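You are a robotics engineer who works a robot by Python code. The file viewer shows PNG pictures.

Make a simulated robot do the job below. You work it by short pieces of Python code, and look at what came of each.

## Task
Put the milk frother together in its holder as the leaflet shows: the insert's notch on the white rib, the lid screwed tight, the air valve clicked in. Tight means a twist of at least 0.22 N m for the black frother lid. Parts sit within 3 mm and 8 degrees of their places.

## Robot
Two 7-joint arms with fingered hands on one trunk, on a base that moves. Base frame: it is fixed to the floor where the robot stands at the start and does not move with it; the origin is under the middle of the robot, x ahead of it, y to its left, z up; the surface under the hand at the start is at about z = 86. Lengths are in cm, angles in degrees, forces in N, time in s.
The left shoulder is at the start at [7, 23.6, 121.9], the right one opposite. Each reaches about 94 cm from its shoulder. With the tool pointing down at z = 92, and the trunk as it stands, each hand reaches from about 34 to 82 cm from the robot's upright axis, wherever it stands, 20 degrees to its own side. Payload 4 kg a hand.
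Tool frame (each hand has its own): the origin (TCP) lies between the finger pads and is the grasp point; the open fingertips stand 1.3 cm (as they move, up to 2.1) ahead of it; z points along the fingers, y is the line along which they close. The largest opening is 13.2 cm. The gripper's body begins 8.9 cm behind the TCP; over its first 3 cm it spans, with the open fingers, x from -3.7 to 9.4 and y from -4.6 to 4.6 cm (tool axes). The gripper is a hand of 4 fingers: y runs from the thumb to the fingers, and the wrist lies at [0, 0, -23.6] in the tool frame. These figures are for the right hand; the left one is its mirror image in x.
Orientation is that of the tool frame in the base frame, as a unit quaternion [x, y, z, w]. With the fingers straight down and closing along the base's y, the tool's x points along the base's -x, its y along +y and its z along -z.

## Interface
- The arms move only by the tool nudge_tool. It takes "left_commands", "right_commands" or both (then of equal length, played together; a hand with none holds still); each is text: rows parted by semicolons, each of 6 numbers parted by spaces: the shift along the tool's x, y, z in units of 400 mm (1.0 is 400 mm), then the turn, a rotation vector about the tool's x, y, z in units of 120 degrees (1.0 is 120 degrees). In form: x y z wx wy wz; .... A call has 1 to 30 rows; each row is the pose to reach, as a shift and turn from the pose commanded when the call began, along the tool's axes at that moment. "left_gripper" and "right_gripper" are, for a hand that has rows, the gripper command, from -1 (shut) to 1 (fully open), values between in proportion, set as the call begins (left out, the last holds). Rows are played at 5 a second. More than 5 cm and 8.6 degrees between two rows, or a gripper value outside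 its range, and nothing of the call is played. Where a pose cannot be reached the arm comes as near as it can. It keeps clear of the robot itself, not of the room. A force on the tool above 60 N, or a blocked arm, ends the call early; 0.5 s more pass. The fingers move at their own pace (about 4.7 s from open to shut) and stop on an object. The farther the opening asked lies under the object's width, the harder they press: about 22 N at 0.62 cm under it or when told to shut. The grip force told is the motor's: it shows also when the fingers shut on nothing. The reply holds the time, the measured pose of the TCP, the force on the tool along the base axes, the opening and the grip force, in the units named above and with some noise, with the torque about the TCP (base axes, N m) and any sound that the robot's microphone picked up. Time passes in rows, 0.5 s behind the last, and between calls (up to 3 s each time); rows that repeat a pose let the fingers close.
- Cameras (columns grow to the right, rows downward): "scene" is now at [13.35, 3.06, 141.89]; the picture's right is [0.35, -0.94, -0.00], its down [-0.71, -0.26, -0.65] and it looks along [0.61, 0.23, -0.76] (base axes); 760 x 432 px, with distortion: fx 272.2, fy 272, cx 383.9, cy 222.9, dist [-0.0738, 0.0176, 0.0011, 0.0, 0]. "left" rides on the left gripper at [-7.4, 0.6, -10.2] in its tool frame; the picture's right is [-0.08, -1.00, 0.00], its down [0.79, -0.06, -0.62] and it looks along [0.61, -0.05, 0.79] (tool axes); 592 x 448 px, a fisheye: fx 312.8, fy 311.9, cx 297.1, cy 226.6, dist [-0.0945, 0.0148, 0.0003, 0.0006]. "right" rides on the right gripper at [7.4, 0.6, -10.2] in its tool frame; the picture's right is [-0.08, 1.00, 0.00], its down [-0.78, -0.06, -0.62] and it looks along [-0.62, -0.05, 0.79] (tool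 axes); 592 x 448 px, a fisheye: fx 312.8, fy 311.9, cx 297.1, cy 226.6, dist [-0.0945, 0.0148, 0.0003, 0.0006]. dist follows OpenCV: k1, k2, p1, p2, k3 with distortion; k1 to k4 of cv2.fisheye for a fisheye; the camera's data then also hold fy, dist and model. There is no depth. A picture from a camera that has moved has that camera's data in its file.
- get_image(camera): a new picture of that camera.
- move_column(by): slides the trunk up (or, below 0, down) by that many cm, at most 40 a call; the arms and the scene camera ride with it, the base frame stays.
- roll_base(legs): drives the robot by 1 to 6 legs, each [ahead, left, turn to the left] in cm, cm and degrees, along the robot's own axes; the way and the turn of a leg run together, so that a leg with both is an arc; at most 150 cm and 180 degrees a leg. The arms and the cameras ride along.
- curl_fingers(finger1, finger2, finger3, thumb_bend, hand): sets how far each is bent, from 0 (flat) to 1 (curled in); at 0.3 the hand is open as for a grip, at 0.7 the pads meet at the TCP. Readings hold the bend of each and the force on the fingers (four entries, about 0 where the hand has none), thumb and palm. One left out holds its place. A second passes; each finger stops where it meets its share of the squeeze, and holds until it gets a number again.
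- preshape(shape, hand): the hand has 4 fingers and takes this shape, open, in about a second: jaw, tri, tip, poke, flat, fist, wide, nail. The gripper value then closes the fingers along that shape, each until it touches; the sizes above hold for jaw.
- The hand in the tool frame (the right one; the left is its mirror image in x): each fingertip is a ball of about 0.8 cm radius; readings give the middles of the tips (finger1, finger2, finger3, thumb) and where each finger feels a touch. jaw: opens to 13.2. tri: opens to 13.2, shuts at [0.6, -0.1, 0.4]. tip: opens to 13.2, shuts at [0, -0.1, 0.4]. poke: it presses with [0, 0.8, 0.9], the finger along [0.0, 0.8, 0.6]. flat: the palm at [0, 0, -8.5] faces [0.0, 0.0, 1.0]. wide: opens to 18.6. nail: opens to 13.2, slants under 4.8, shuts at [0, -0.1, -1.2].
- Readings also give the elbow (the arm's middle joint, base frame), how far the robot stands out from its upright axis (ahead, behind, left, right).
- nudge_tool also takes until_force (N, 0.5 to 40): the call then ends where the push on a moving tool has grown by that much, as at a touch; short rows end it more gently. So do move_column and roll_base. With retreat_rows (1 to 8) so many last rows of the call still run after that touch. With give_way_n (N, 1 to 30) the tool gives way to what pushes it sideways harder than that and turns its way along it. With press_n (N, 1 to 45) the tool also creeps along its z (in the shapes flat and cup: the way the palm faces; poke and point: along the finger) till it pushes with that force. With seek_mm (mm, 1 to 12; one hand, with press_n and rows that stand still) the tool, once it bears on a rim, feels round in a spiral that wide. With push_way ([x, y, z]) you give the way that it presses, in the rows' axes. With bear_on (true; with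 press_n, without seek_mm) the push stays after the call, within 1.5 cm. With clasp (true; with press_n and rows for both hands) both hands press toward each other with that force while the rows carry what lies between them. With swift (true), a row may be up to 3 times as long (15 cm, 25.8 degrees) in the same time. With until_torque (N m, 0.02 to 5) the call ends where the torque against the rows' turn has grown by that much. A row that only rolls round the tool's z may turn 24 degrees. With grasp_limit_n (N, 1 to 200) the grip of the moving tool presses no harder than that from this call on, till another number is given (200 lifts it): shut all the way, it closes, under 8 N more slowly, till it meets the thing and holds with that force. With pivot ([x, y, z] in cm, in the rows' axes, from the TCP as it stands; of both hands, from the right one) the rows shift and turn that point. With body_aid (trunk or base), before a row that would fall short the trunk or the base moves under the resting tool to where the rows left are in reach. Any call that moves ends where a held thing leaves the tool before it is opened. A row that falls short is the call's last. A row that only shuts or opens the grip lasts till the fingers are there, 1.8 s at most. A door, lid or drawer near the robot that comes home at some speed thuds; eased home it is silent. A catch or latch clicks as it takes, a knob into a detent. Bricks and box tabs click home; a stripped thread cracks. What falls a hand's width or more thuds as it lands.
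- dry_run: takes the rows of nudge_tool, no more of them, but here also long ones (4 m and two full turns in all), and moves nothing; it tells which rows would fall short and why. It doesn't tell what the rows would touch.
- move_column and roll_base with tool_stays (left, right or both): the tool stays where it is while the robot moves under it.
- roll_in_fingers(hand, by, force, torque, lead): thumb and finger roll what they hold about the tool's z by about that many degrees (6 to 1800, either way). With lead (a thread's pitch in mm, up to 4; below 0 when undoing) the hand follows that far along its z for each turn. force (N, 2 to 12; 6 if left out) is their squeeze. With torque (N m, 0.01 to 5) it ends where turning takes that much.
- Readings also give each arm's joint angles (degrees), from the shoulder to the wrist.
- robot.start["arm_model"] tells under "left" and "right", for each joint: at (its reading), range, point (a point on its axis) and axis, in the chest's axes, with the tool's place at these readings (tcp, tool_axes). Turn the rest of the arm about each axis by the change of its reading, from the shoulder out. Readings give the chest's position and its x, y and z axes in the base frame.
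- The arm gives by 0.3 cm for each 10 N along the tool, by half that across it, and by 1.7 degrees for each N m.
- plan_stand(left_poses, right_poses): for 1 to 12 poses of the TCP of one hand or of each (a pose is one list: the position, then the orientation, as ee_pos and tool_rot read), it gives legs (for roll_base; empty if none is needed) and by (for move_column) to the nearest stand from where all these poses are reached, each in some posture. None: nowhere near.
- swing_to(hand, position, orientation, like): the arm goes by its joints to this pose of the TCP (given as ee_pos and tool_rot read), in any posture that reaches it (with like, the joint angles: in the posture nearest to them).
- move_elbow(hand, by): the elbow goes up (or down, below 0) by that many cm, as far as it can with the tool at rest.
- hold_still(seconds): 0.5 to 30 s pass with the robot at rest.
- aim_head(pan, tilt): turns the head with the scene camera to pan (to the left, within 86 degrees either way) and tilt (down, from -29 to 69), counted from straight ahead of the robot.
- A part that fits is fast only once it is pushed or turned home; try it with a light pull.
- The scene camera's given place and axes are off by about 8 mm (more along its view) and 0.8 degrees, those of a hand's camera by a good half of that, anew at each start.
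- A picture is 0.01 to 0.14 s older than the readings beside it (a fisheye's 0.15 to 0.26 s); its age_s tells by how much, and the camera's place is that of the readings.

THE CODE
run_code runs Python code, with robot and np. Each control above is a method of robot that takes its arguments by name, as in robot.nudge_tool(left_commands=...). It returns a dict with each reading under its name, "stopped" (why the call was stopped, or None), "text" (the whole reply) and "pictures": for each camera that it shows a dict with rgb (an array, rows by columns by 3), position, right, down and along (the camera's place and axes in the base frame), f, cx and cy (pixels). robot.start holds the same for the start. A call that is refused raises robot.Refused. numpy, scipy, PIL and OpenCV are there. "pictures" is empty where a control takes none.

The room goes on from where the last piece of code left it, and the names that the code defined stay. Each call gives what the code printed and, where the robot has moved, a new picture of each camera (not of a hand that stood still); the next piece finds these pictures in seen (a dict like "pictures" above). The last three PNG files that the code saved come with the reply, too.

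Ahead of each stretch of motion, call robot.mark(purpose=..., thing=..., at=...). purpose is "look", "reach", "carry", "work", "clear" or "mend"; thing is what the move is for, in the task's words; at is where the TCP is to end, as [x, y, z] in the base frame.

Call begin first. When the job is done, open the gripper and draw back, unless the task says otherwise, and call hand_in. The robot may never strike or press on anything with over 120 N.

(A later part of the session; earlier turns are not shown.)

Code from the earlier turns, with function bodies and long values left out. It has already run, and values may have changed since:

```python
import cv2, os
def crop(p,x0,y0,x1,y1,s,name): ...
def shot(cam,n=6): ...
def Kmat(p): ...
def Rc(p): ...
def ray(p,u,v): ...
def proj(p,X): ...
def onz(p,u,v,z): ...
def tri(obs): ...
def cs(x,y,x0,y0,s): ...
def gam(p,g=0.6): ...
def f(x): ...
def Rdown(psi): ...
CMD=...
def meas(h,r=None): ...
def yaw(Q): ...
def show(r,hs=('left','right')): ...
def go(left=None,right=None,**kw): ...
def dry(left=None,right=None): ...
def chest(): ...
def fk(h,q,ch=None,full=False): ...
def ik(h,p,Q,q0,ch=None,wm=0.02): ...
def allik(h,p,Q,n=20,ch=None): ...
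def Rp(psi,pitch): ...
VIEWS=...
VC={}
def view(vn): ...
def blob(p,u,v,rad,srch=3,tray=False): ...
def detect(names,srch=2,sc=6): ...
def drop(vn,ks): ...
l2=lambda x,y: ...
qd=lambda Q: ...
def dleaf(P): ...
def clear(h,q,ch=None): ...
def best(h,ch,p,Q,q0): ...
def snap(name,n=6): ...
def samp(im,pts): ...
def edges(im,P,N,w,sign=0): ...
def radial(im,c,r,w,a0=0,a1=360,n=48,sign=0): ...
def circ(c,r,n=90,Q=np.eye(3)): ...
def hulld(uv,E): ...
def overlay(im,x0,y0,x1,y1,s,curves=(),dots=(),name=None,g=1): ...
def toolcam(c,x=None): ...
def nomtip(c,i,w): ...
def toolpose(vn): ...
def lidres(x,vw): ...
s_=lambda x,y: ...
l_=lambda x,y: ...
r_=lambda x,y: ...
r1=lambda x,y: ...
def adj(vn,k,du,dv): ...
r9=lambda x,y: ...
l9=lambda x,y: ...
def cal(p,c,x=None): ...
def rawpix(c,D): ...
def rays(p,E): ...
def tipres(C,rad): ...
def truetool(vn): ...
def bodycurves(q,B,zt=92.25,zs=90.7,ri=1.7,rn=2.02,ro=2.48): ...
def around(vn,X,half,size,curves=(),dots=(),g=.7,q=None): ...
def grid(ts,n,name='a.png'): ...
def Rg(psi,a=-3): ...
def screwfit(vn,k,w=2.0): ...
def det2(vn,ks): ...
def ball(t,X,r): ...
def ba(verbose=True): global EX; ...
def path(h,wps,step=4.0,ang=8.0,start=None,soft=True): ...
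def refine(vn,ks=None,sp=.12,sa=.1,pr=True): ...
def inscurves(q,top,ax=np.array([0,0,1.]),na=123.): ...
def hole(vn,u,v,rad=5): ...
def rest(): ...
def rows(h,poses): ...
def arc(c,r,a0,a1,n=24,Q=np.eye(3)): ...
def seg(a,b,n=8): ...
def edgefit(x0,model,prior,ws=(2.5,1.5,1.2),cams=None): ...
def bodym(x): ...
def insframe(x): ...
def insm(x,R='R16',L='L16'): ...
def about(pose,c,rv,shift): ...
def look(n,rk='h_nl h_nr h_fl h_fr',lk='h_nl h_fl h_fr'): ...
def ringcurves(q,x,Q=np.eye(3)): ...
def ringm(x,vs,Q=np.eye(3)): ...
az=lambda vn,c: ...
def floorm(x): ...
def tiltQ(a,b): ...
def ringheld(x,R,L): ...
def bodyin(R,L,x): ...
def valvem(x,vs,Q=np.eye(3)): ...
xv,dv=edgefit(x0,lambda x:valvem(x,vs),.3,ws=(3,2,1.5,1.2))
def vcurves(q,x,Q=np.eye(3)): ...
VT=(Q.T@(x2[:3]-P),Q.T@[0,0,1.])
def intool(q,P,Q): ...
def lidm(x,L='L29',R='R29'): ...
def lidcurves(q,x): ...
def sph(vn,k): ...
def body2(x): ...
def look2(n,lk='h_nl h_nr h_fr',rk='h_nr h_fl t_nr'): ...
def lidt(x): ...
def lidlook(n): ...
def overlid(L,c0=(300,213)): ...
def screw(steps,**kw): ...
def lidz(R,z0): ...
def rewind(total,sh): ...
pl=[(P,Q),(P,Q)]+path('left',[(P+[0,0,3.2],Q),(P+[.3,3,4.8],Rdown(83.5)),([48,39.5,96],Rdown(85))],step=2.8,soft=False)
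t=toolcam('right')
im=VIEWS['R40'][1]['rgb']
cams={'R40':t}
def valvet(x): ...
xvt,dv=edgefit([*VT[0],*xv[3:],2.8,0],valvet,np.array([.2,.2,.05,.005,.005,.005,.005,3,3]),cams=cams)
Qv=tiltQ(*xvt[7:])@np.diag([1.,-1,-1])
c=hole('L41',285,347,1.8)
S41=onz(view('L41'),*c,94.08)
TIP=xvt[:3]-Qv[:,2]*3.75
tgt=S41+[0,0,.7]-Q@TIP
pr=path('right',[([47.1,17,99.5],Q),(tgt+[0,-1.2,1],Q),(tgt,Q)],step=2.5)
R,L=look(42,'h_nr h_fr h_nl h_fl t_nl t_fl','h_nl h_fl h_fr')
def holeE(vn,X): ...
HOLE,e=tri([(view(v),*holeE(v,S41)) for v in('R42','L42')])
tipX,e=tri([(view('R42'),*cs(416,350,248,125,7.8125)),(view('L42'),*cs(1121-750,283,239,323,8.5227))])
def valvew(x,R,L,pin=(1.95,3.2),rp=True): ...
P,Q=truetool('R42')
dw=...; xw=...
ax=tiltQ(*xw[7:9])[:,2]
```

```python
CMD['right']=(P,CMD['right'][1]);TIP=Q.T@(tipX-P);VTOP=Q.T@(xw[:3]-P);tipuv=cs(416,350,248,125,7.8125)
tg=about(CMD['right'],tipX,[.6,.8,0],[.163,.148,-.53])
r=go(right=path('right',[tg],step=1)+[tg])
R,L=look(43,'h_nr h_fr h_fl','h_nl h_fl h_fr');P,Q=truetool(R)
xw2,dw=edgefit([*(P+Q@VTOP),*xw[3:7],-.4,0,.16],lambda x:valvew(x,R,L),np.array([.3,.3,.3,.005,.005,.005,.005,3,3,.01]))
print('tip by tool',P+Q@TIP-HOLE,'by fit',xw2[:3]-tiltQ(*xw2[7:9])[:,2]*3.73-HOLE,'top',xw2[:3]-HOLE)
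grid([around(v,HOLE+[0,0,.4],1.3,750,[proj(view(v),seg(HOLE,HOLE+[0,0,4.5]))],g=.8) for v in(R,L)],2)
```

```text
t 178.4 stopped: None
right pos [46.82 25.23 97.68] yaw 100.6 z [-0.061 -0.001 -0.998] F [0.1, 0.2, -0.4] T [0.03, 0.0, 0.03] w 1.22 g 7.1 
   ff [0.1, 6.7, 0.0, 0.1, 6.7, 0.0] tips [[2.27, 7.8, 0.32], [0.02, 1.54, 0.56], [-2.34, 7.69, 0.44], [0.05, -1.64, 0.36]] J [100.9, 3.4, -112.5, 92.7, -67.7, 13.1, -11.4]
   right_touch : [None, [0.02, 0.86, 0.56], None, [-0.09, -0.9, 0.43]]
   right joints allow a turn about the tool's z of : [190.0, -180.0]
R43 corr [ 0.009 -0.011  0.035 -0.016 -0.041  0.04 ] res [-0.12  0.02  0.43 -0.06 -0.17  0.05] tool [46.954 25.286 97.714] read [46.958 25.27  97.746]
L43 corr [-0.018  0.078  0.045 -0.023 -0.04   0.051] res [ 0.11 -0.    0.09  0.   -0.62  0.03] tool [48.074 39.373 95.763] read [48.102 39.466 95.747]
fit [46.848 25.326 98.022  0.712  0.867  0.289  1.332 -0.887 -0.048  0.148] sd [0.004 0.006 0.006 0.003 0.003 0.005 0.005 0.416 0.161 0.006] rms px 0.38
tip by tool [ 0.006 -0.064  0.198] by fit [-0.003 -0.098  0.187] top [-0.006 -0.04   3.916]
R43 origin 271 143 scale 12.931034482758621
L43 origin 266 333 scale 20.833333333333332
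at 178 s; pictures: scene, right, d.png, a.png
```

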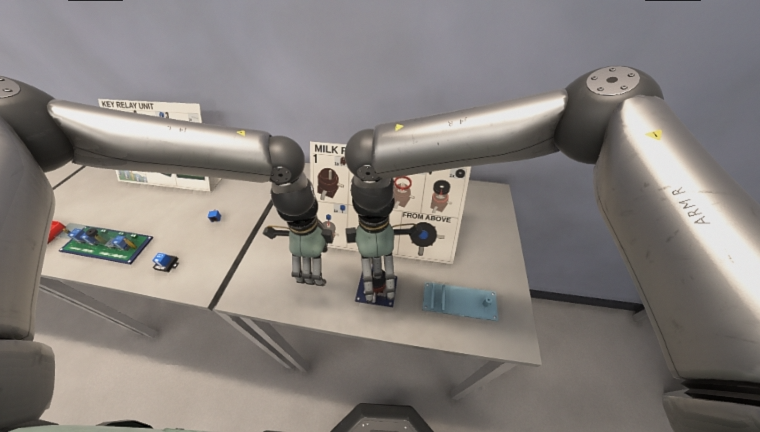

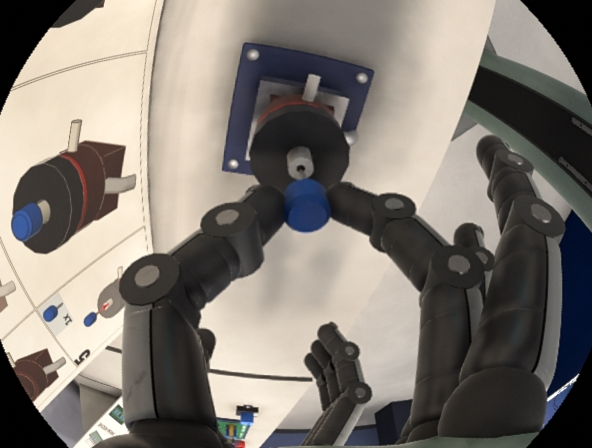

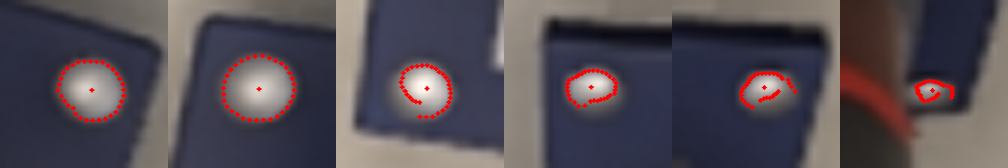

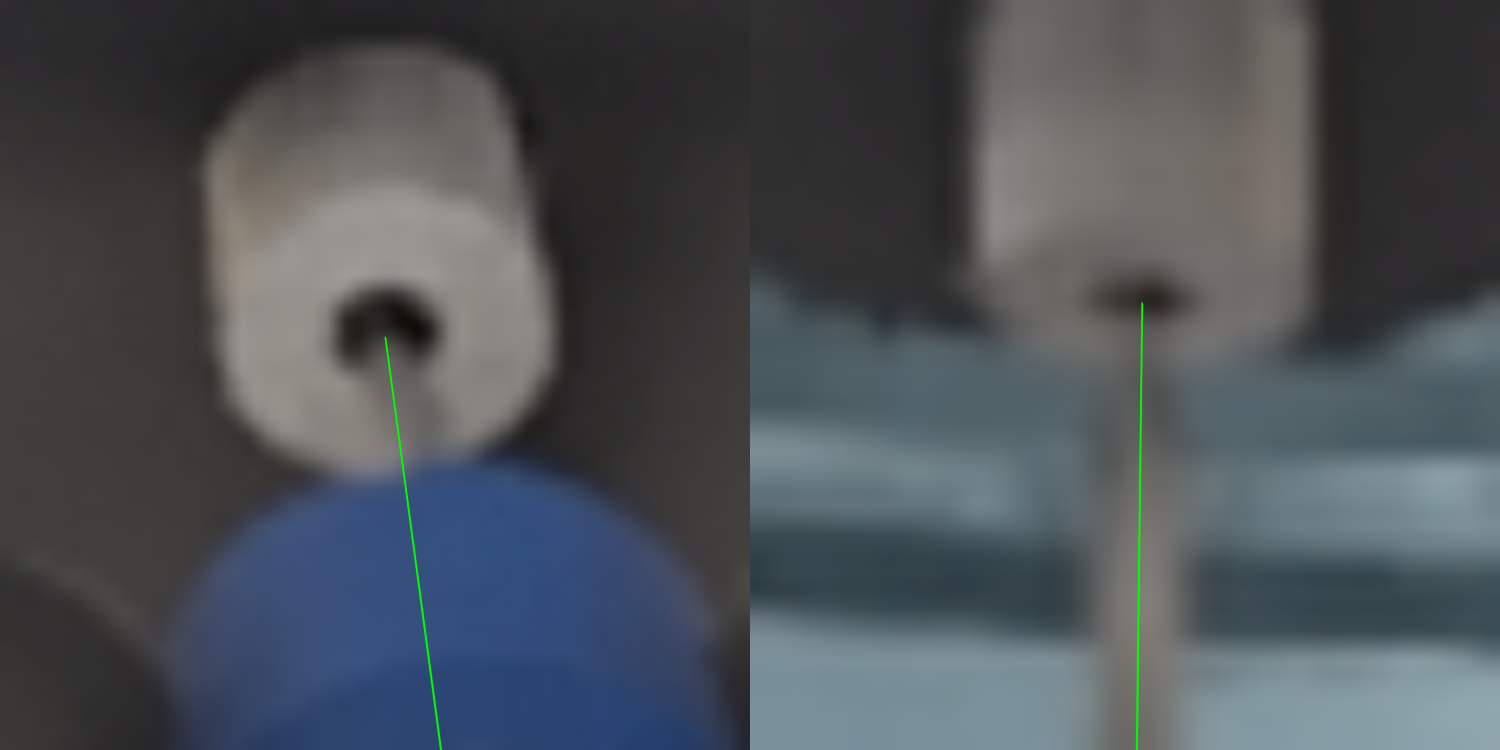

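```python
CMD['right']=(P,CMD['right'][1]);P,Q=CMD['right'];P43=(P+[0,.05,0],Q.copy())
dz=np.cumsum([.06,.12,.14,.16,.2,.25,.3,.3,.25,.2,.15,.12,.1,.1,.08,.08])
r=go(right=[(P43[0]+[0,0,-d],Q) for d in dz],until_force=3);print(dz)
def vlook(n):
    R,L=look(n,'h_nr h_fr h_fl','h_nl h_fl');P,Q=truetool(R)
    x,dw=edgefit([*(P+Q@VTOP),*xw[3:7],0,0,.16],lambda x:valvew(x,R,L,rp=False)[:-2],np.array([.3,.3,.3,.005,.005,.005,.005,3,3,.01]),ws=(4,2.5,1.5,1.2))
    print('top-hole',x[:3]-HOLE,'gap',x[2]-1.333-HOLE[2],'in tool',Q.T@(x[:3]-P))
    grid([around(v,HOLE+[0,0,.4],2.6,750,dots=dw[v],g=.7) for v in(R,L)],2);return x
x=vlook(44)
```

```text
t 180.7 stopped: stopped in row 9 (right hand): the force on the tool changed by as much as was asked; the commanded pose now lies on the row's line, as far along as the tool got
right pos [46.95 25.34 96.55] yaw 100.6 z [-0.061 -0.001 -0.998] F [0.8, 0.7, 0.6] T [0.01, -0.01, 0.02] w 1.25 g 6.8 
   ff [0.0, 7.6, 0.0, 0.0, 7.5, 0.0] tips [[2.27, 7.8, 0.32], [0.02, 1.54, 0.56], [-2.34, 7.69, 0.44], [0.05, -1.64, 0.36]] J [99.6, 3.0, -113.2, 91.8, -67.1, 12.2, -11.9]
   right_touch : [None, [-0.01, 0.87, 0.48], None, [-0.08, -0.92, 0.38]]
   right joints allow a turn about the tool's z of : [190.0, -180.0]
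   stopped in row 9 (right hand) : the force on the tool changed by as much as was asked; the commanded pose now lies on the row's line, as far along as the tool got
[0.06 0.18 0.32 0.48 0.68 0.93 1.23 1.53 1.78 1.98 2.13 2.25 2.35 2.45 2.53 2.61]
R44 corr [ 0.004  0.001 -0.138 -0.014 -0.043  0.027] res [-0.05 -0.07  0.46 -0.03 -0.32  0.12] tool [47.009 25.311 96.531] read [46.989 25.393 96.421]
L44 corr [-0.007  0.065  0.002 -0.018 -0.002 -0.001] res [ 0.    0.01 -0.01  0.01] tool [48.102 39.402 95.777] read [48.111 39.457 95.736]
fit [46.916 25.333 96.873  0.709  0.869  0.288  1.337  0.21   0.759  0.16 ] sd [0.004 0.007 0.008 0.003 0.004 0.005 0.006 0.516 0.429 0.01 ] rms px 0.38
top-hole [ 0.061 -0.033  2.767] gap 1.4344157188956785 in tool [-0.041  0.107 -0.336]
R44 origin 243 124 scale 6.147540983606557
L44 origin 248 316 scale 10.714285714285714
at 181 s; pictures: scene, right, d.png, a.png
```

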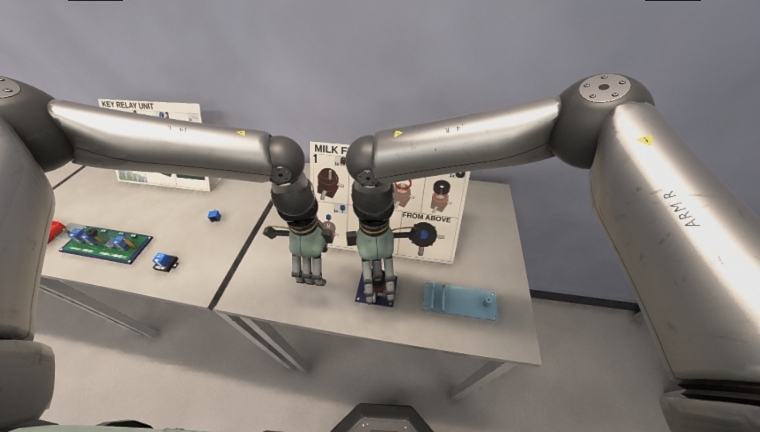

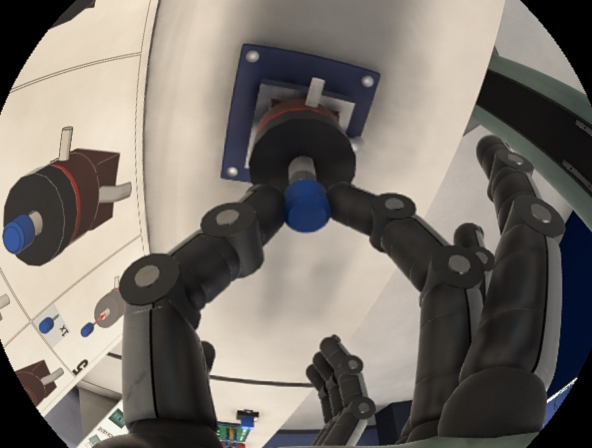

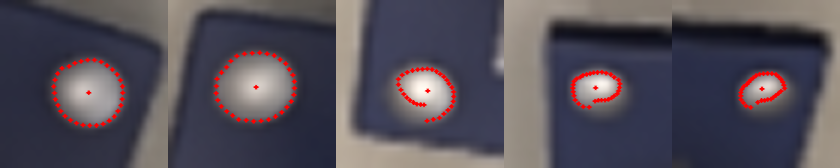

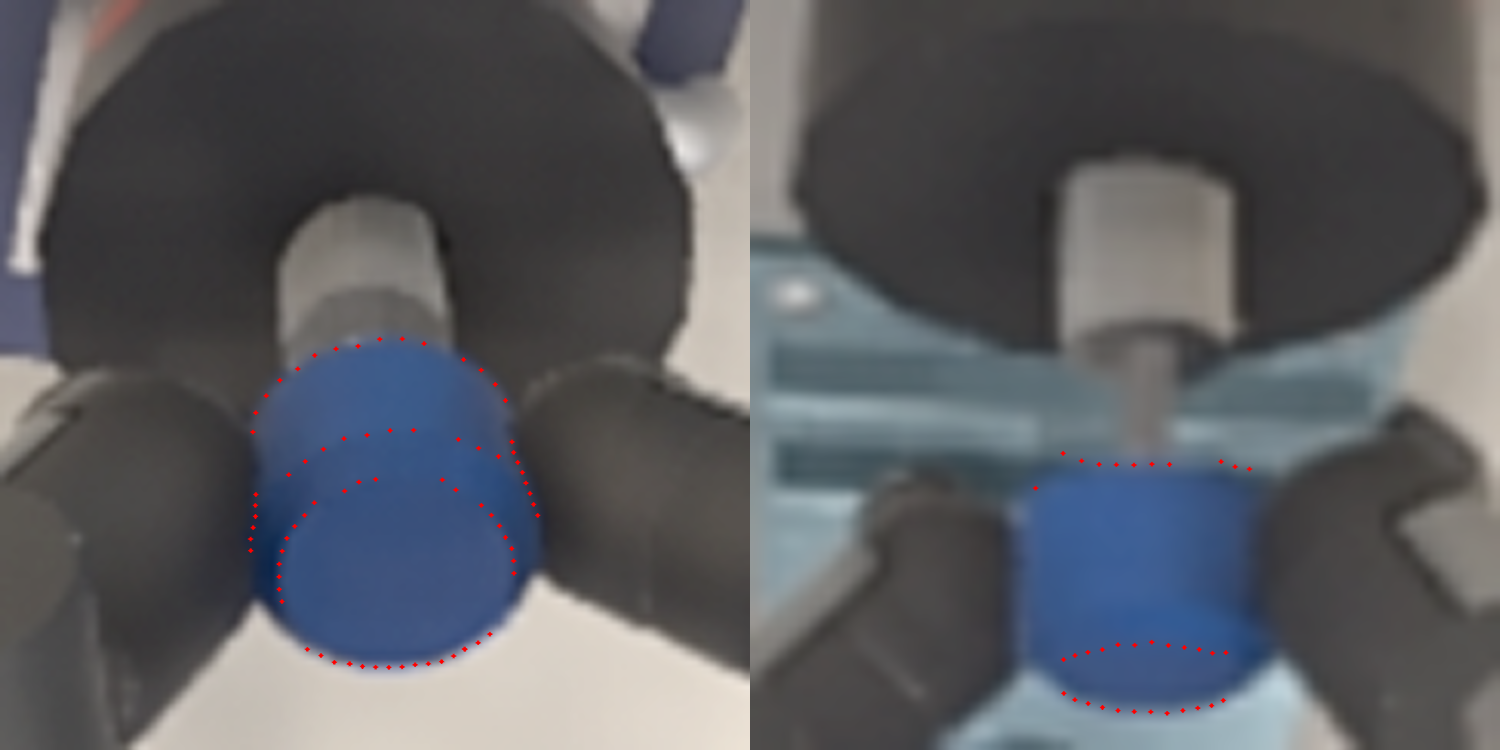

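```python
crop(gam(VIEWS['R44'][1],.7),0,115,145,275,7,'a.png')
crop(gam(VIEWS['L33'][1],.7),0,130,110,290,6,'b.png')
print(r['text'])
```

```text
t: 180.7
left_ee_pos: [48.07, 39.45, 95.68]
left_tool_rot: [-0.673, 0.74, -0.002, -0.002]
left_ft_force: [0.1, -0.5, 0.3]
left_ft_torque: [-0.01, 0.0, 0.0]
left_width: 7.31
left_grasp_force: 0.1
left_shape: jaw
left_bend: [0.48, 0.48, 0.48, 0.48]
left_finger forces: [0.0, 0.0, 0.1, 0.0, 0.0, 0.0]
left_fingertips: [[-2.31, 4.42, 0.49], [0.04, 4.57, 0.53], [2.3, 4.4, 0.51], [-0.04, -4.6, 0.4]]
left_joint angles: [104.0, 33.6, -121.3, 110.2, -63.9, 3.0, -21.3]
left_elbow: [36.17, 62.54, 139.38]
right_ee_pos: [46.95, 25.34, 96.55]
right_tool_rot: [0.769, -0.639, -0.023, 0.02]
right_ft_force: [0.8, 0.7, 0.6]
right_ft_torque: [0.01, -0.01, 0.02]
right_width: 1.25
right_grasp_force: 6.8
right_shape: tip
right_bend: [0.26, 0.66, 0.27, 0.66]
right_finger forces: [0.0, 7.6, 0.0, 0.0, 7.5, 0.0]
right_fingertips: [[2.27, 7.8, 0.32], [0.02, 1.54, 0.56], [-2.34, 7.69, 0.44], [0.05, -1.64, 0.36]]
right_touch: [-, [-0.01, 0.87, 0.48], -, [-0.08, -0.92, 0.38]]
right_joint angles: [99.6, 3.0, -113.2, 91.8, -67.1, 12.2, -11.9]
right_elbow: [41.56, -0.59, 138.31]
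right joints allow a turn about the tool's z of: [190.0, -180.0]
trunk travel left (down, up): [-81.7, 12.3]
robot x, y, heading: [-0.46, 21.78, 0.4]
stands out: [56.0, 28.8, 48.5, 30.5]
chest position: [0.26, 22.1, 133.68]
chest axes: [[1.0, -0.0002, -0.004], [0.0002, 1.0, -0.0009], [0.004, 0.0009, 1.0]]
head pan, tilt: [3.1, 49.9]
stopped in row 9 (right hand): the force on the tool changed by as much as was asked; the commanded pose now lies on the row's line, as far along as the tool got
at 181 s; pictures: a.png, b.png
```

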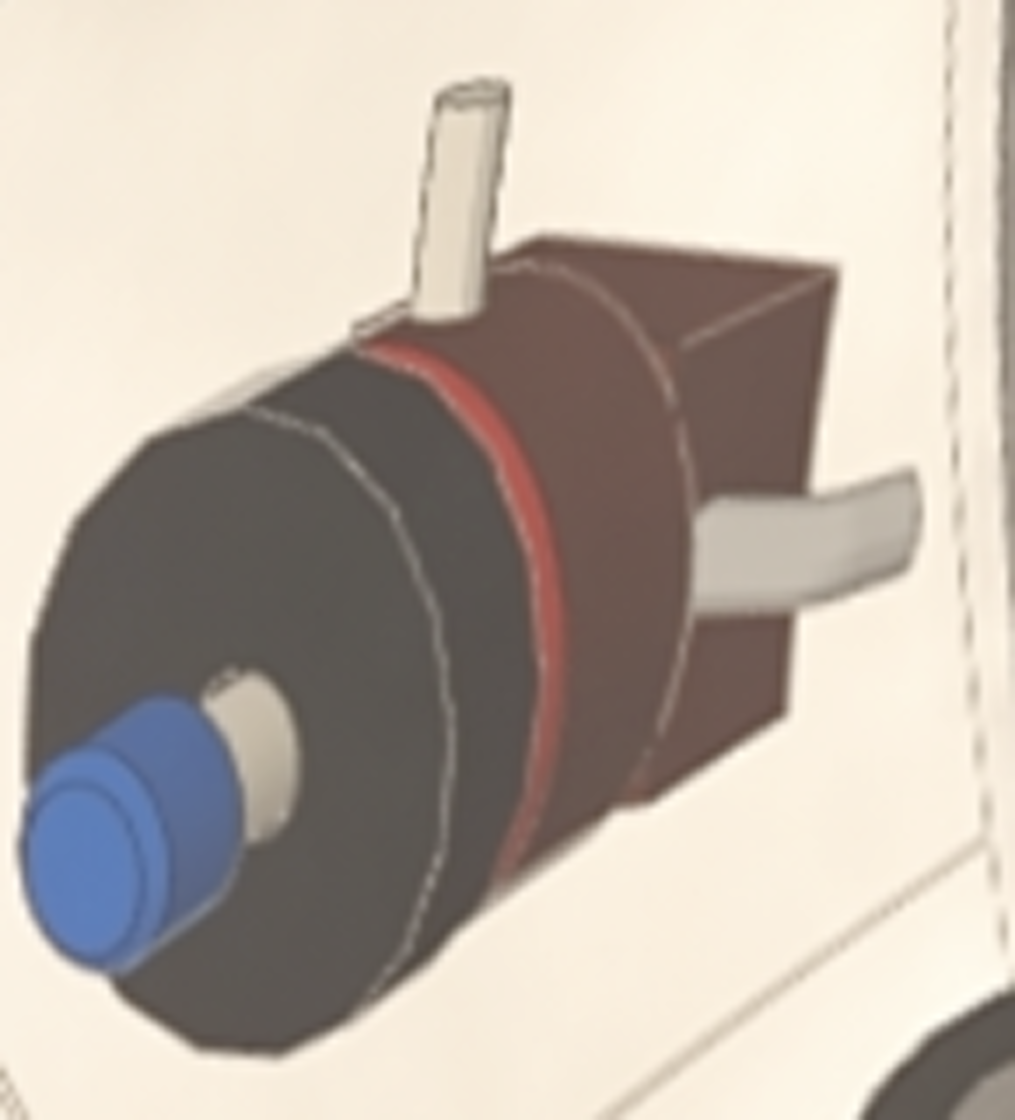

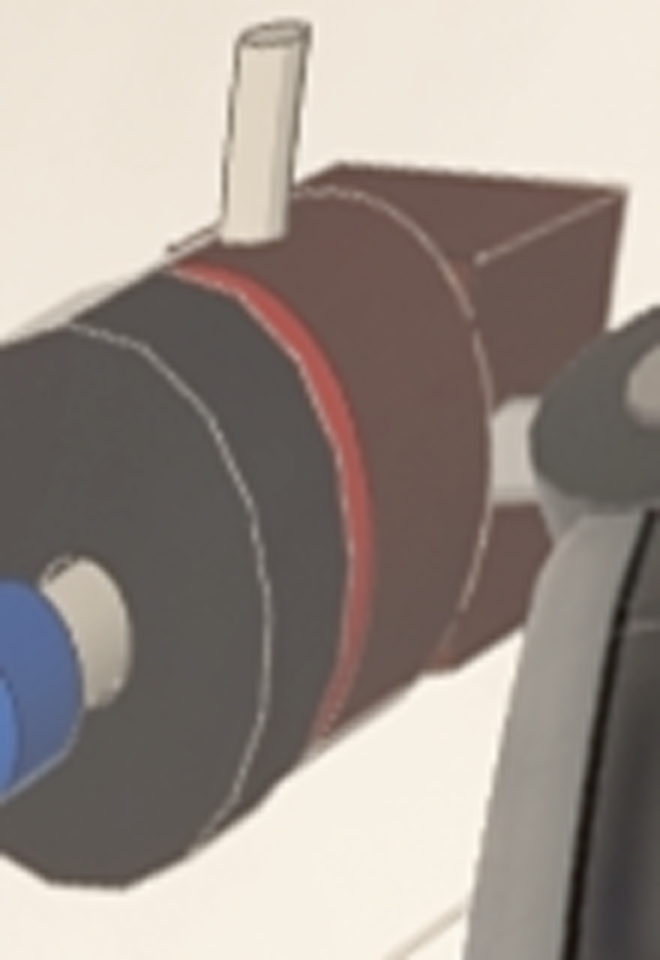

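```python
CMD['right']=(truetool('R44')[0],CMD['right'][1]);P,Q=CMD['right']
robot.mark(purpose="work",thing="air valve",at=list(P-[0,0,1.45]))
dz=np.cumsum([.03,.07]+[.1]*16)
r=go(right=[(P+[-.05,.02,-d],Q) for d in dz],until_force=8,grasp_limit_n=12);print(dz)
x=vlook(45)
```

```text
t 184.1 stopped: stopped in row 15 (right hand): the force on the tool changed by as much as was asked; the commanded pose now lies on the row's line, as far along as the tool got
right pos [46.94 25.37 95.66] yaw 100.6 z [-0.061 -0.001 -0.998] F [0.6, -1.1, 2.7] T [-0.02, -0.02, 0.02] w 1.3 g 12.1 
   ff [0.0, 12.7, 0.0, 0.0, 12.3, 0.1] tips [[2.27, 7.8, 0.32], [-0.09, 1.4, 0.5], [-2.34, 7.83, 0.29], [0.05, -1.64, 0.36]] J [98.8, 2.7, -113.6, 91.2, -66.7, 11.5, -12.0]
   right_touch : [None, [0.01, 0.87, 0.48], None, [-0.1, -0.93, 0.42]]
   right joints allow a turn about the tool's z of : [190.0, -180.0]
   stopped in row 15 (right hand) : the force on the tool changed by as much as was asked; the commanded pose now lies on the row's line, as far along as the tool got
[0.03 0.1  0.2  0.3  0.4  0.5  0.6  0.7  0.8  0.9  1.   1.1  1.2  1.3  1.4  1.5  1.6  1.7 ]
R45 corr [ 0.061 -0.01  -0.014 -0.024 -0.017  0.001] res [-0.15 -0.11  0.73 -0.05 -0.12  0.21] tool [46.947 25.42  95.736] read [47.002 25.439 95.726]
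L45 corr [-0.011  0.063  0.019 -0.017 -0.003  0.001] res [ 0.03  0.01 -0.03  0.01] tool [48.097 39.394 95.762] read [48.109 39.457 95.736]
fit [46.896 25.464 96.136  0.706  0.864  0.29   1.336 -1.496  1.391  0.16 ] sd [0.004 0.006 0.007 0.004 0.004 0.005 0.006 0.456 0.458 0.01 ] rms px 0.44
top-hole [0.042 0.098 2.031] gap 0.6976015999680669 in tool [-0.056  0.066 -0.396]
R45 origin 239 127 scale 5.769230769230769
L45 origin 248 316 scale 10.714285714285714
at 184 s; pictures: scene, right, d.png, a.png
```

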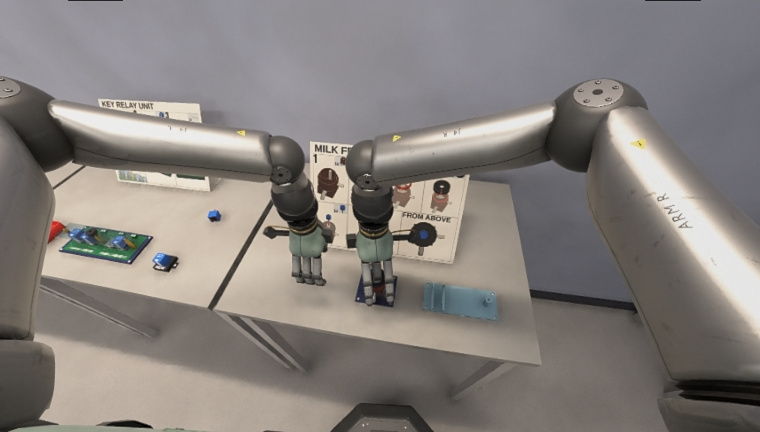

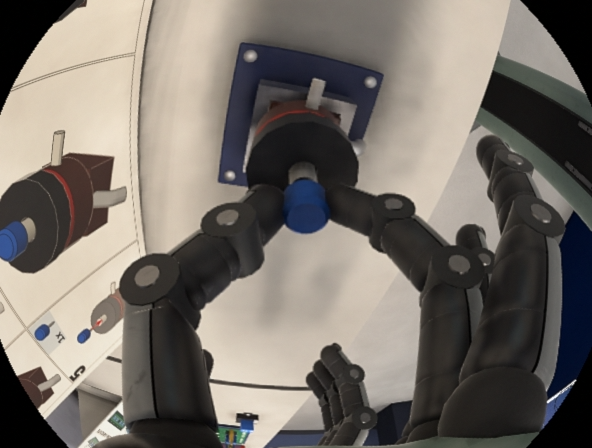

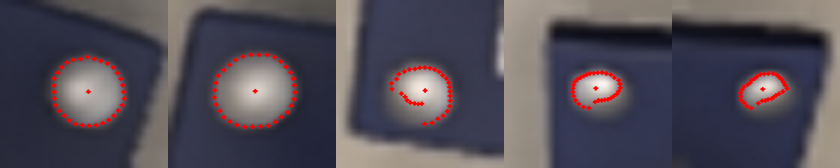

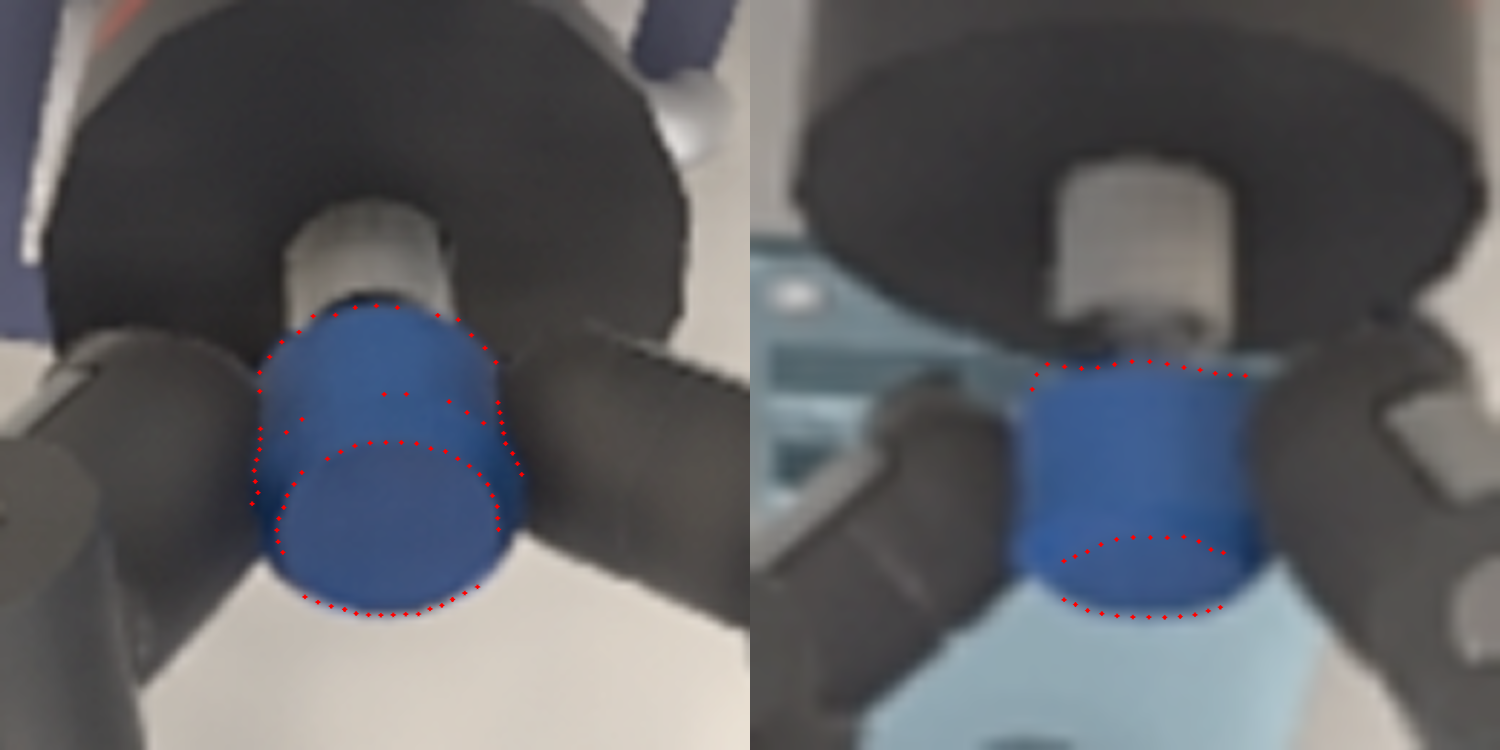

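```python
CMD['right']=(truetool('R45')[0],CMD['right'][1]);P,Q=CMD['right']
dz=np.cumsum([.03,.07]+[.1]*14)
r=go(right=[(P+[-.03,-.07,-d],Q) for d in dz],until_force=16,grasp_limit_n=20);print(dz)
x=vlook(46)
```

```text
t 187.6 stopped: None
right pos [46.92 25.46 94.78] yaw 100.4 z [-0.058  0.002 -0.998] F [0.0, -0.5, 16.4] T [0.03, -0.01, -0.04] w 1.39 g 20.4 
   ff [0.0, 23.0, 0.0, 0.0, 22.6, 0.1] tips [[2.27, 7.8, 0.32], [0.03, 1.42, 0.44], [-2.34, 7.83, 0.29], [0.0, -1.4, 0.25]] J [97.7, 2.5, -114.2, 90.6, -66.1, 10.5, -12.4]
   right_touch : [None, [0.01, 0.97, 0.46], None, [-0.06, -0.89, 0.37]]
   right joints allow a turn about the tool's z of : [190.0, -180.0]
   heard : snap
[0.03 0.1  0.2  0.3  0.4  0.5  0.6  0.7  0.8  0.9  1.   1.1  1.2  1.3  1.4  1.5 ]
R46 corr [ 0.099 -0.043 -0.075 -0.013 -0.019  0.012] res [-0.08 -0.13  0.74 -0.01 -0.22  0.15] tool [46.925 25.38  94.841] read [47.01  25.468 94.803]
L46 corr [ 0.098  0.098  0.    -0.024  0.024 -0.003] res [0.02 0.02 0.01 0.01] tool [48.028 39.393 95.81 ] read [47.928 39.476 95.744]
fit [46.802 25.384 95.379  0.705  0.849  0.29   1.335 -0.89   0.93   0.16 ] sd [0.004 0.005 0.006 0.003 0.005 0.005 0.005 0.451 0.457 0.01 ] rms px 0.41
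top-hole [-0.052  0.018  1.273] gap -0.059629155482340934 in tool [-0.032  0.149 -0.53 ]
R46 origin 237 137 scale 5.514705882352941
L46 origin 249 315 scale 10.714285714285714
at 188 s; pictures: scene, right, d.png, a.png
```

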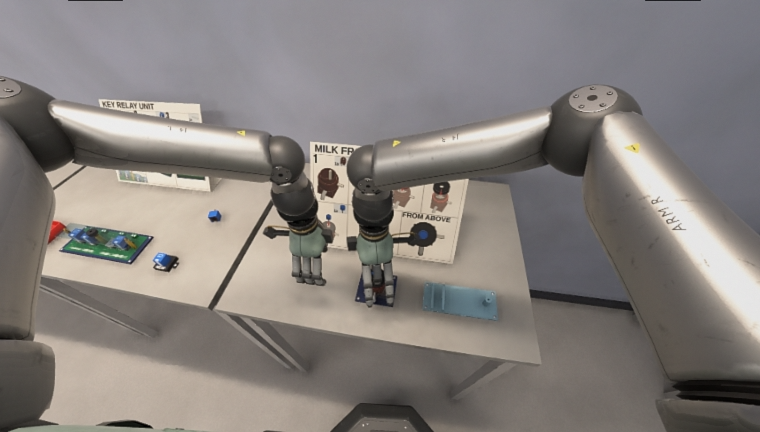

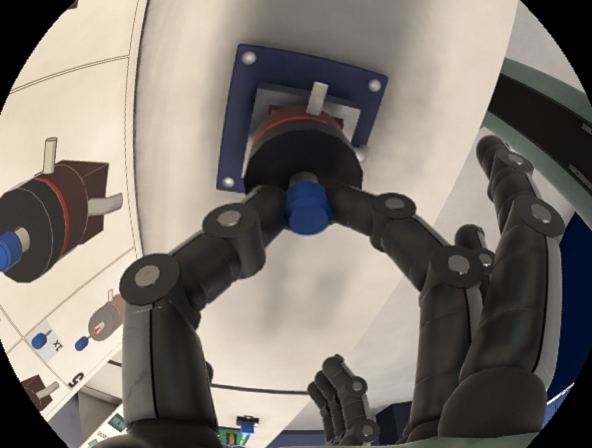

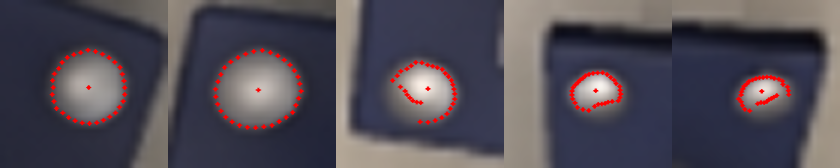

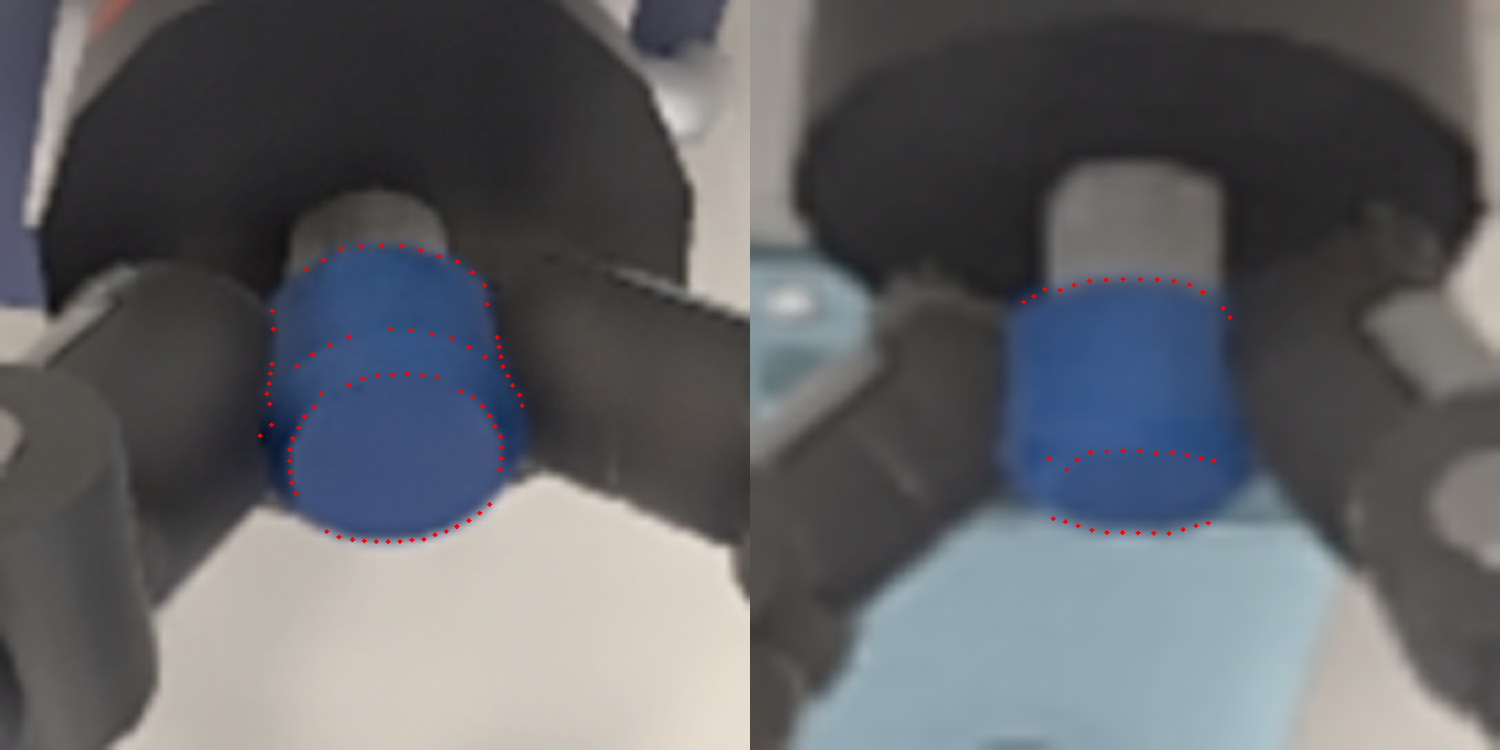

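```python
P,Q=CMD['right']
r=go(right=[(P+[0,0,d],Q) for d in(.15,.35,.52,.63,.7,.72,.72)])
x=vlook(47)
```

```text
t 189.1 stopped: None
right pos [46.87 25.28 94.93] yaw 100.6 z [-0.061 -0.001 -0.998] F [0.8, 0.5, -0.1] T [0.0, -0.02, 0.01] w 1.34 g 20.3 
   ff [0.1, 20.3, 0.0, 0.1, 20.2, 0.1] tips [[2.27, 7.8, 0.32], [-0.08, 1.41, 0.49], [-2.34, 7.83, 0.29], [-0.02, -1.47, 0.34]] J [97.9, 2.7, -114.0, 90.9, -66.4, 10.7, -12.4]
   right_touch : [None, [-0.05, 0.98, 0.4], None, [-0.04, -0.8, 0.25]]
   right joints allow a turn about the tool's z of : [190.0, -180.0]
R47 corr [ 0.025 -0.051 -0.107 -0.012 -0.053  0.042] res [-0.11 -0.02  0.89 -0.11 -0.25  0.14] tool [46.974 25.279 94.947] read [46.974 25.384 94.894]
L47 corr [-0.057  0.018 -0.044 -0.006 -0.016  0.005] res [-0.06 -0.02  0.04  0.02] tool [48.097 39.379 95.793] read [48.157 39.365 95.747]
fit [46.847 25.307 95.389  0.707  0.864  0.289  1.335 -0.469  0.518  0.16 ] sd [0.004 0.006 0.007 0.003 0.004 0.005 0.005 0.463 0.502 0.01 ] rms px 0.38
top-hole [-0.007 -0.059  1.283] gap -0.04974814728601018 in tool [-0.055  0.145 -0.433]
R47 origin 237 138 scale 5.514705882352941
L47 origin 248 316 scale 10.714285714285714
at 189 s; pictures: scene, d.png, a.png
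```

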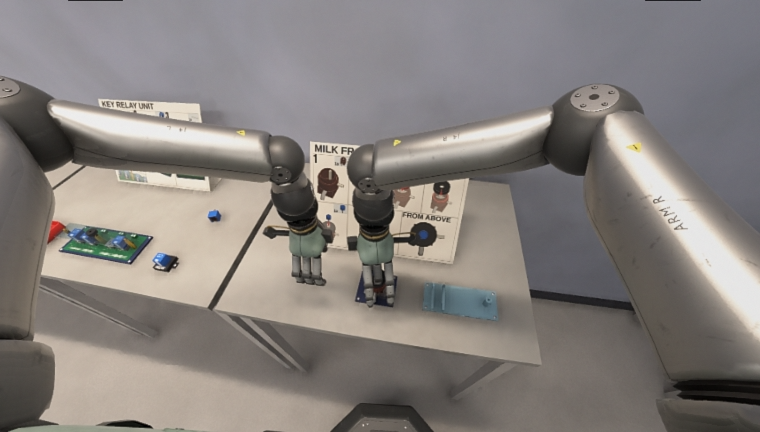

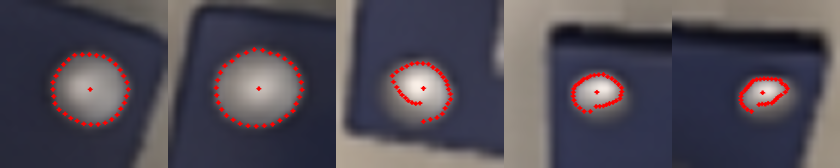

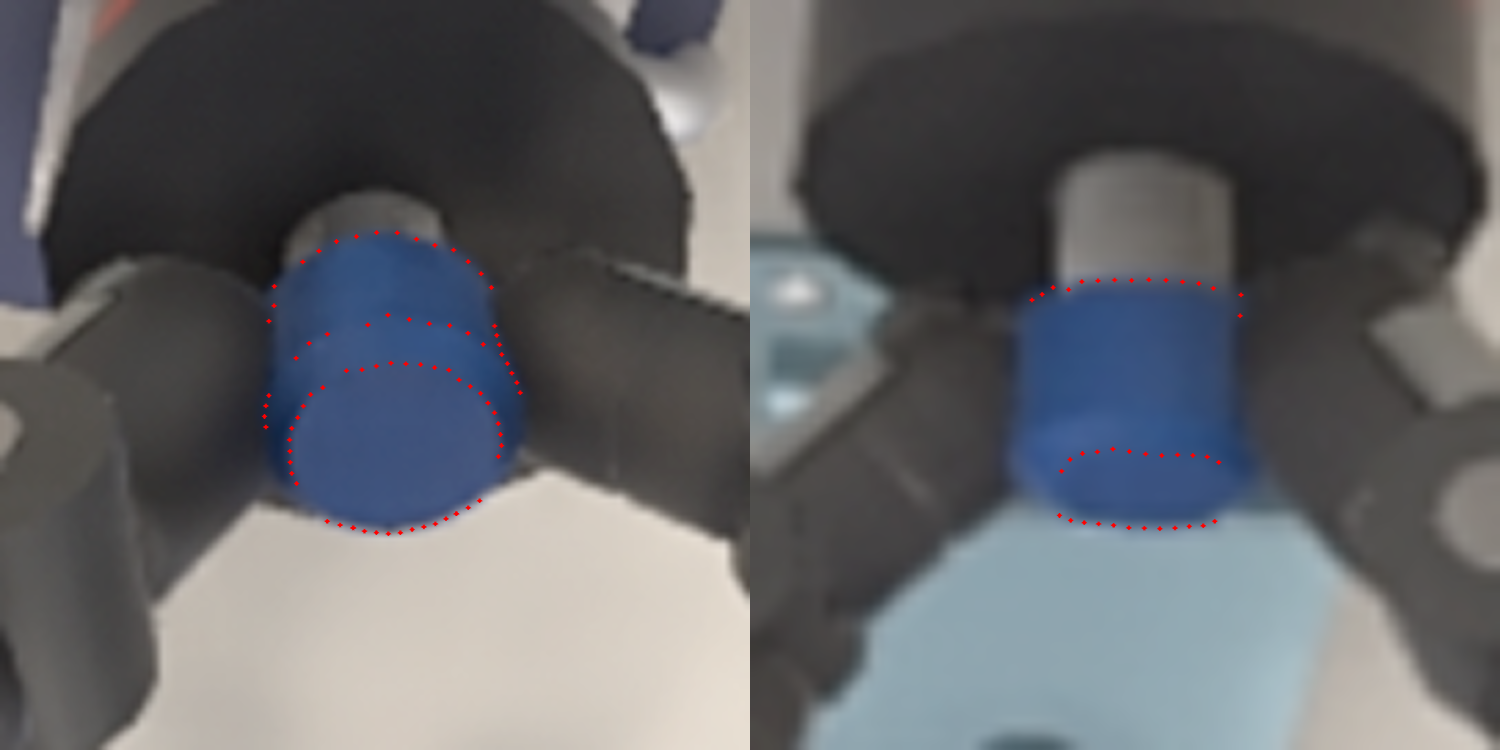

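```python
P,Q=CMD['right']
r=go(right=[(P+[0,0,d],Q) for d in(.06,.12,.15,.15,.15,.15)])
x=vlook(48)
for v in('L41','L47','L48'):
    edgefit([92.9],lambda x:[(v,arc([HOLE[0],HOLE[1],x[0]],.62,35,135,16))],.3,ws=(2.5,1.5))
```

```text
t 190.3 stopped: None
right pos [46.89 25.28 94.93] yaw 100.6 z [-0.061 -0.001 -0.998] F [0.6, -0.1, 0.2] T [0.0, 0.01, 0.02] w 1.34 g 19.4 
   ff [0.2, 20.3, 0.0, 0.0, 20.2, 0.0] tips [[2.27, 7.8, 0.32], [-0.08, 1.41, 0.49], [-2.34, 7.83, 0.29], [-0.02, -1.47, 0.34]] J [97.9, 2.7, -114.0, 90.9, -66.3, 10.7, -12.4]
   left_mean force : [0.4, 0.09, 0.39]
   right_mean force : [-0.11, 0.31, 0.01]
   right_touch : [None, [0.03, 1.03, 0.33], None, [-0.11, -0.73, 0.25]]
   right joints allow a turn about the tool's z of : [190.0, -180.0]
R48 corr [ 0.042 -0.055 -0.12  -0.014 -0.048  0.038] res [-0.14 -0.    0.78 -0.18 -0.18  0.18] tool [46.981 25.27  94.959] read [46.998 25.388 94.896]
L48 corr [-0.058  0.018 -0.018 -0.006 -0.016  0.008] res [-0.03 -0.03  0.01  0.04] tool [48.084 39.363 95.763] read [48.146 39.365 95.737]
fit [46.861 25.293 95.387  0.706  0.862  0.289  1.334 -0.573  0.692  0.16 ] sd [0.004 0.006 0.007 0.004 0.005 0.005 0.005 0.476 0.493 0.01 ] rms px 0.37
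top-hole [ 0.007 -0.073  1.282] gap -0.05130578992765322 in tool [-0.049  0.139 -0.42 ]
R48 origin 238 138 scale 5.514705882352941
L48 origin 249 316 scale 10.714285714285714
fit [92.931] sd [0.01] rms px 0.10
fit [92.915] sd [0.011] rms px 0.15
fit [92.909] sd [0.011] rms px 0.15
at 190 s; pictures: scene, d.png, a.png
```

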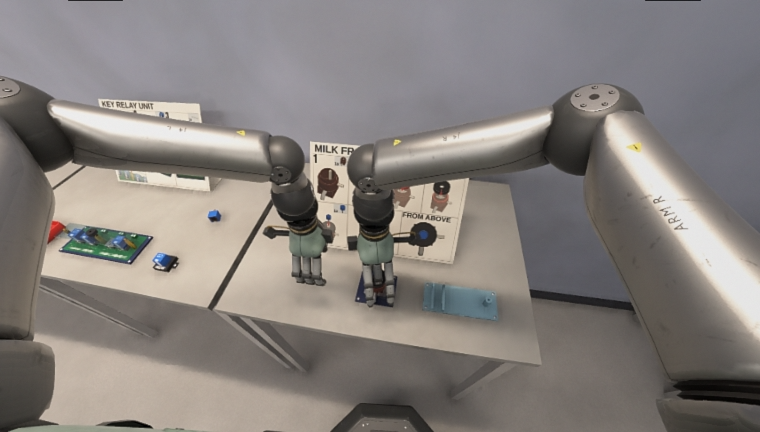

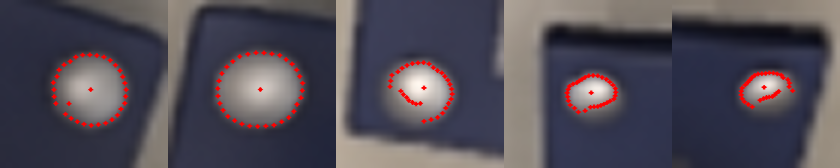

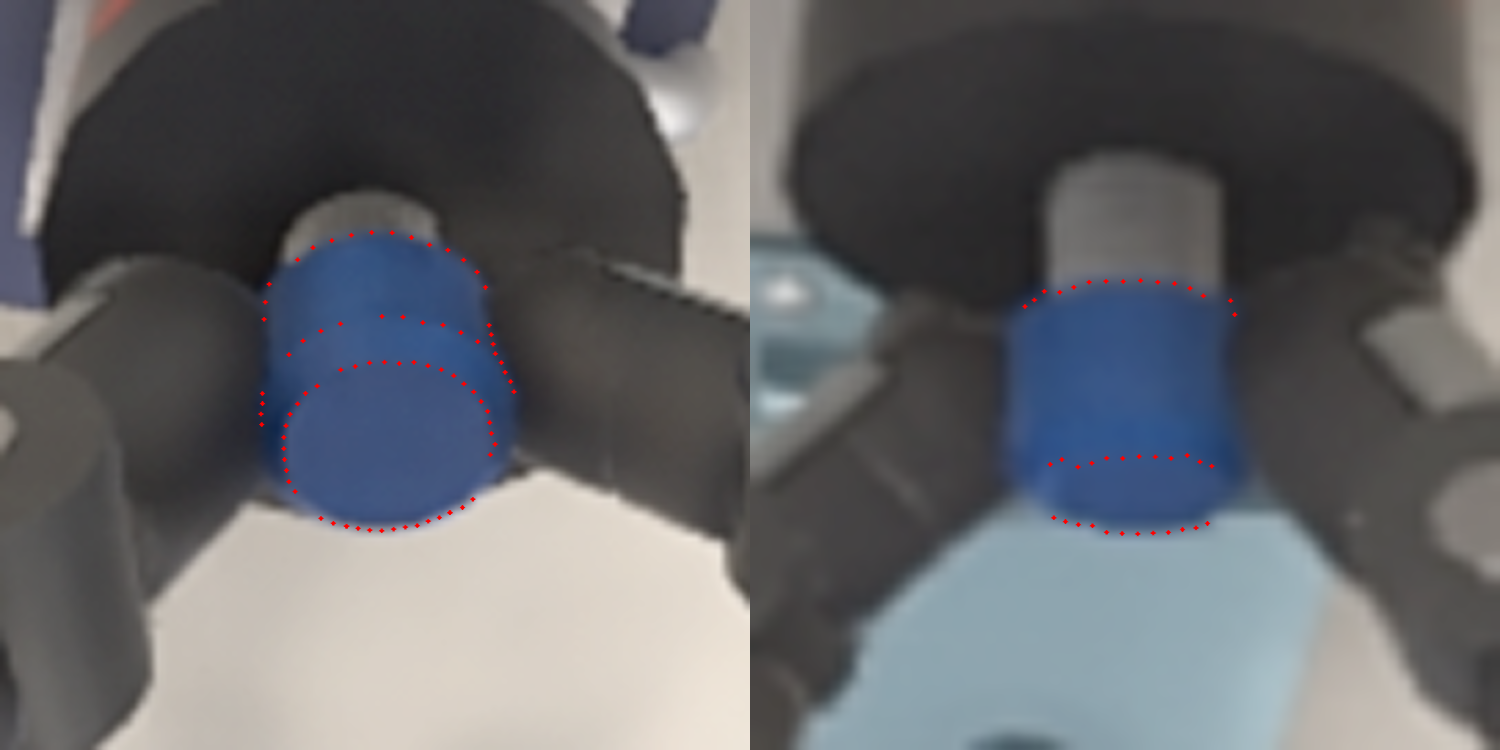

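```python
P,Q=CMD['right']
r=go(right=[(P+[0,0,d],Q) for d in(.07,.14,.2,.2,.2,.2)],until_force=3)
x=vlook(49)
edgefit([92.95],lambda x:[('L49',arc([HOLE[0],HOLE[1],x[0]],.62,35,135,16))],.3,ws=(2.5,1.5));
```

```text
t 191.7 stopped: None
right pos [46.86 25.28 95.09] yaw 100.4 z [-0.061 -0.001 -0.998] F [-0.1, -0.1, -0.4] T [0.0, 0.01, 0.04] w 1.34 g 19.7 
   ff [0.1, 20.3, 0.0, 0.0, 20.3, 0.1] tips [[2.27, 7.8, 0.32], [-0.08, 1.41, 0.49], [-2.34, 7.83, 0.29], [-0.02, -1.47, 0.34]] J [98.1, 2.8, -113.9, 91.1, -66.5, 10.8, -12.3]
   left_mean force : [-0.33, -0.46, -0.34]
   right_mean force : [-0.36, 0.28, -0.38]
   right_touch : [None, [0.06, 1.02, 0.38], None, [-0.13, -0.76, 0.27]]
   right joints allow a turn about the tool's z of : [190.0, -180.0]
R49 corr [-0.021  0.044  0.035 -0.041 -0.064  0.036] res [-0.16  0.02  0.76 -0.1  -0.18  0.12] tool [46.931 25.254 95.149] read [46.904 25.187 95.146]
L49 corr [-0.053  0.017 -0.02  -0.006 -0.015  0.003] res [-0.03 -0.01  0.01  0.02] tool [48.089 39.364 95.764] read [48.145 39.365 95.737]
fit [46.811 25.278 95.573  0.706  0.866  0.289  1.333 -0.013 -0.052  0.16 ] sd [0.004 0.006 0.007 0.003 0.004 0.005 0.005 0.443 0.51  0.01 ] rms px 0.40
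top-hole [-0.043 -0.088  1.468] gap 0.13451070933133735 in tool [-0.049  0.137 -0.417]
R49 origin 237 137 scale 5.597014925373134
L49 origin 248 316 scale 10.714285714285714
fit [92.934] sd [0.011] rms px 0.20
at 192 s; pictures: scene, d.png, a.png
```

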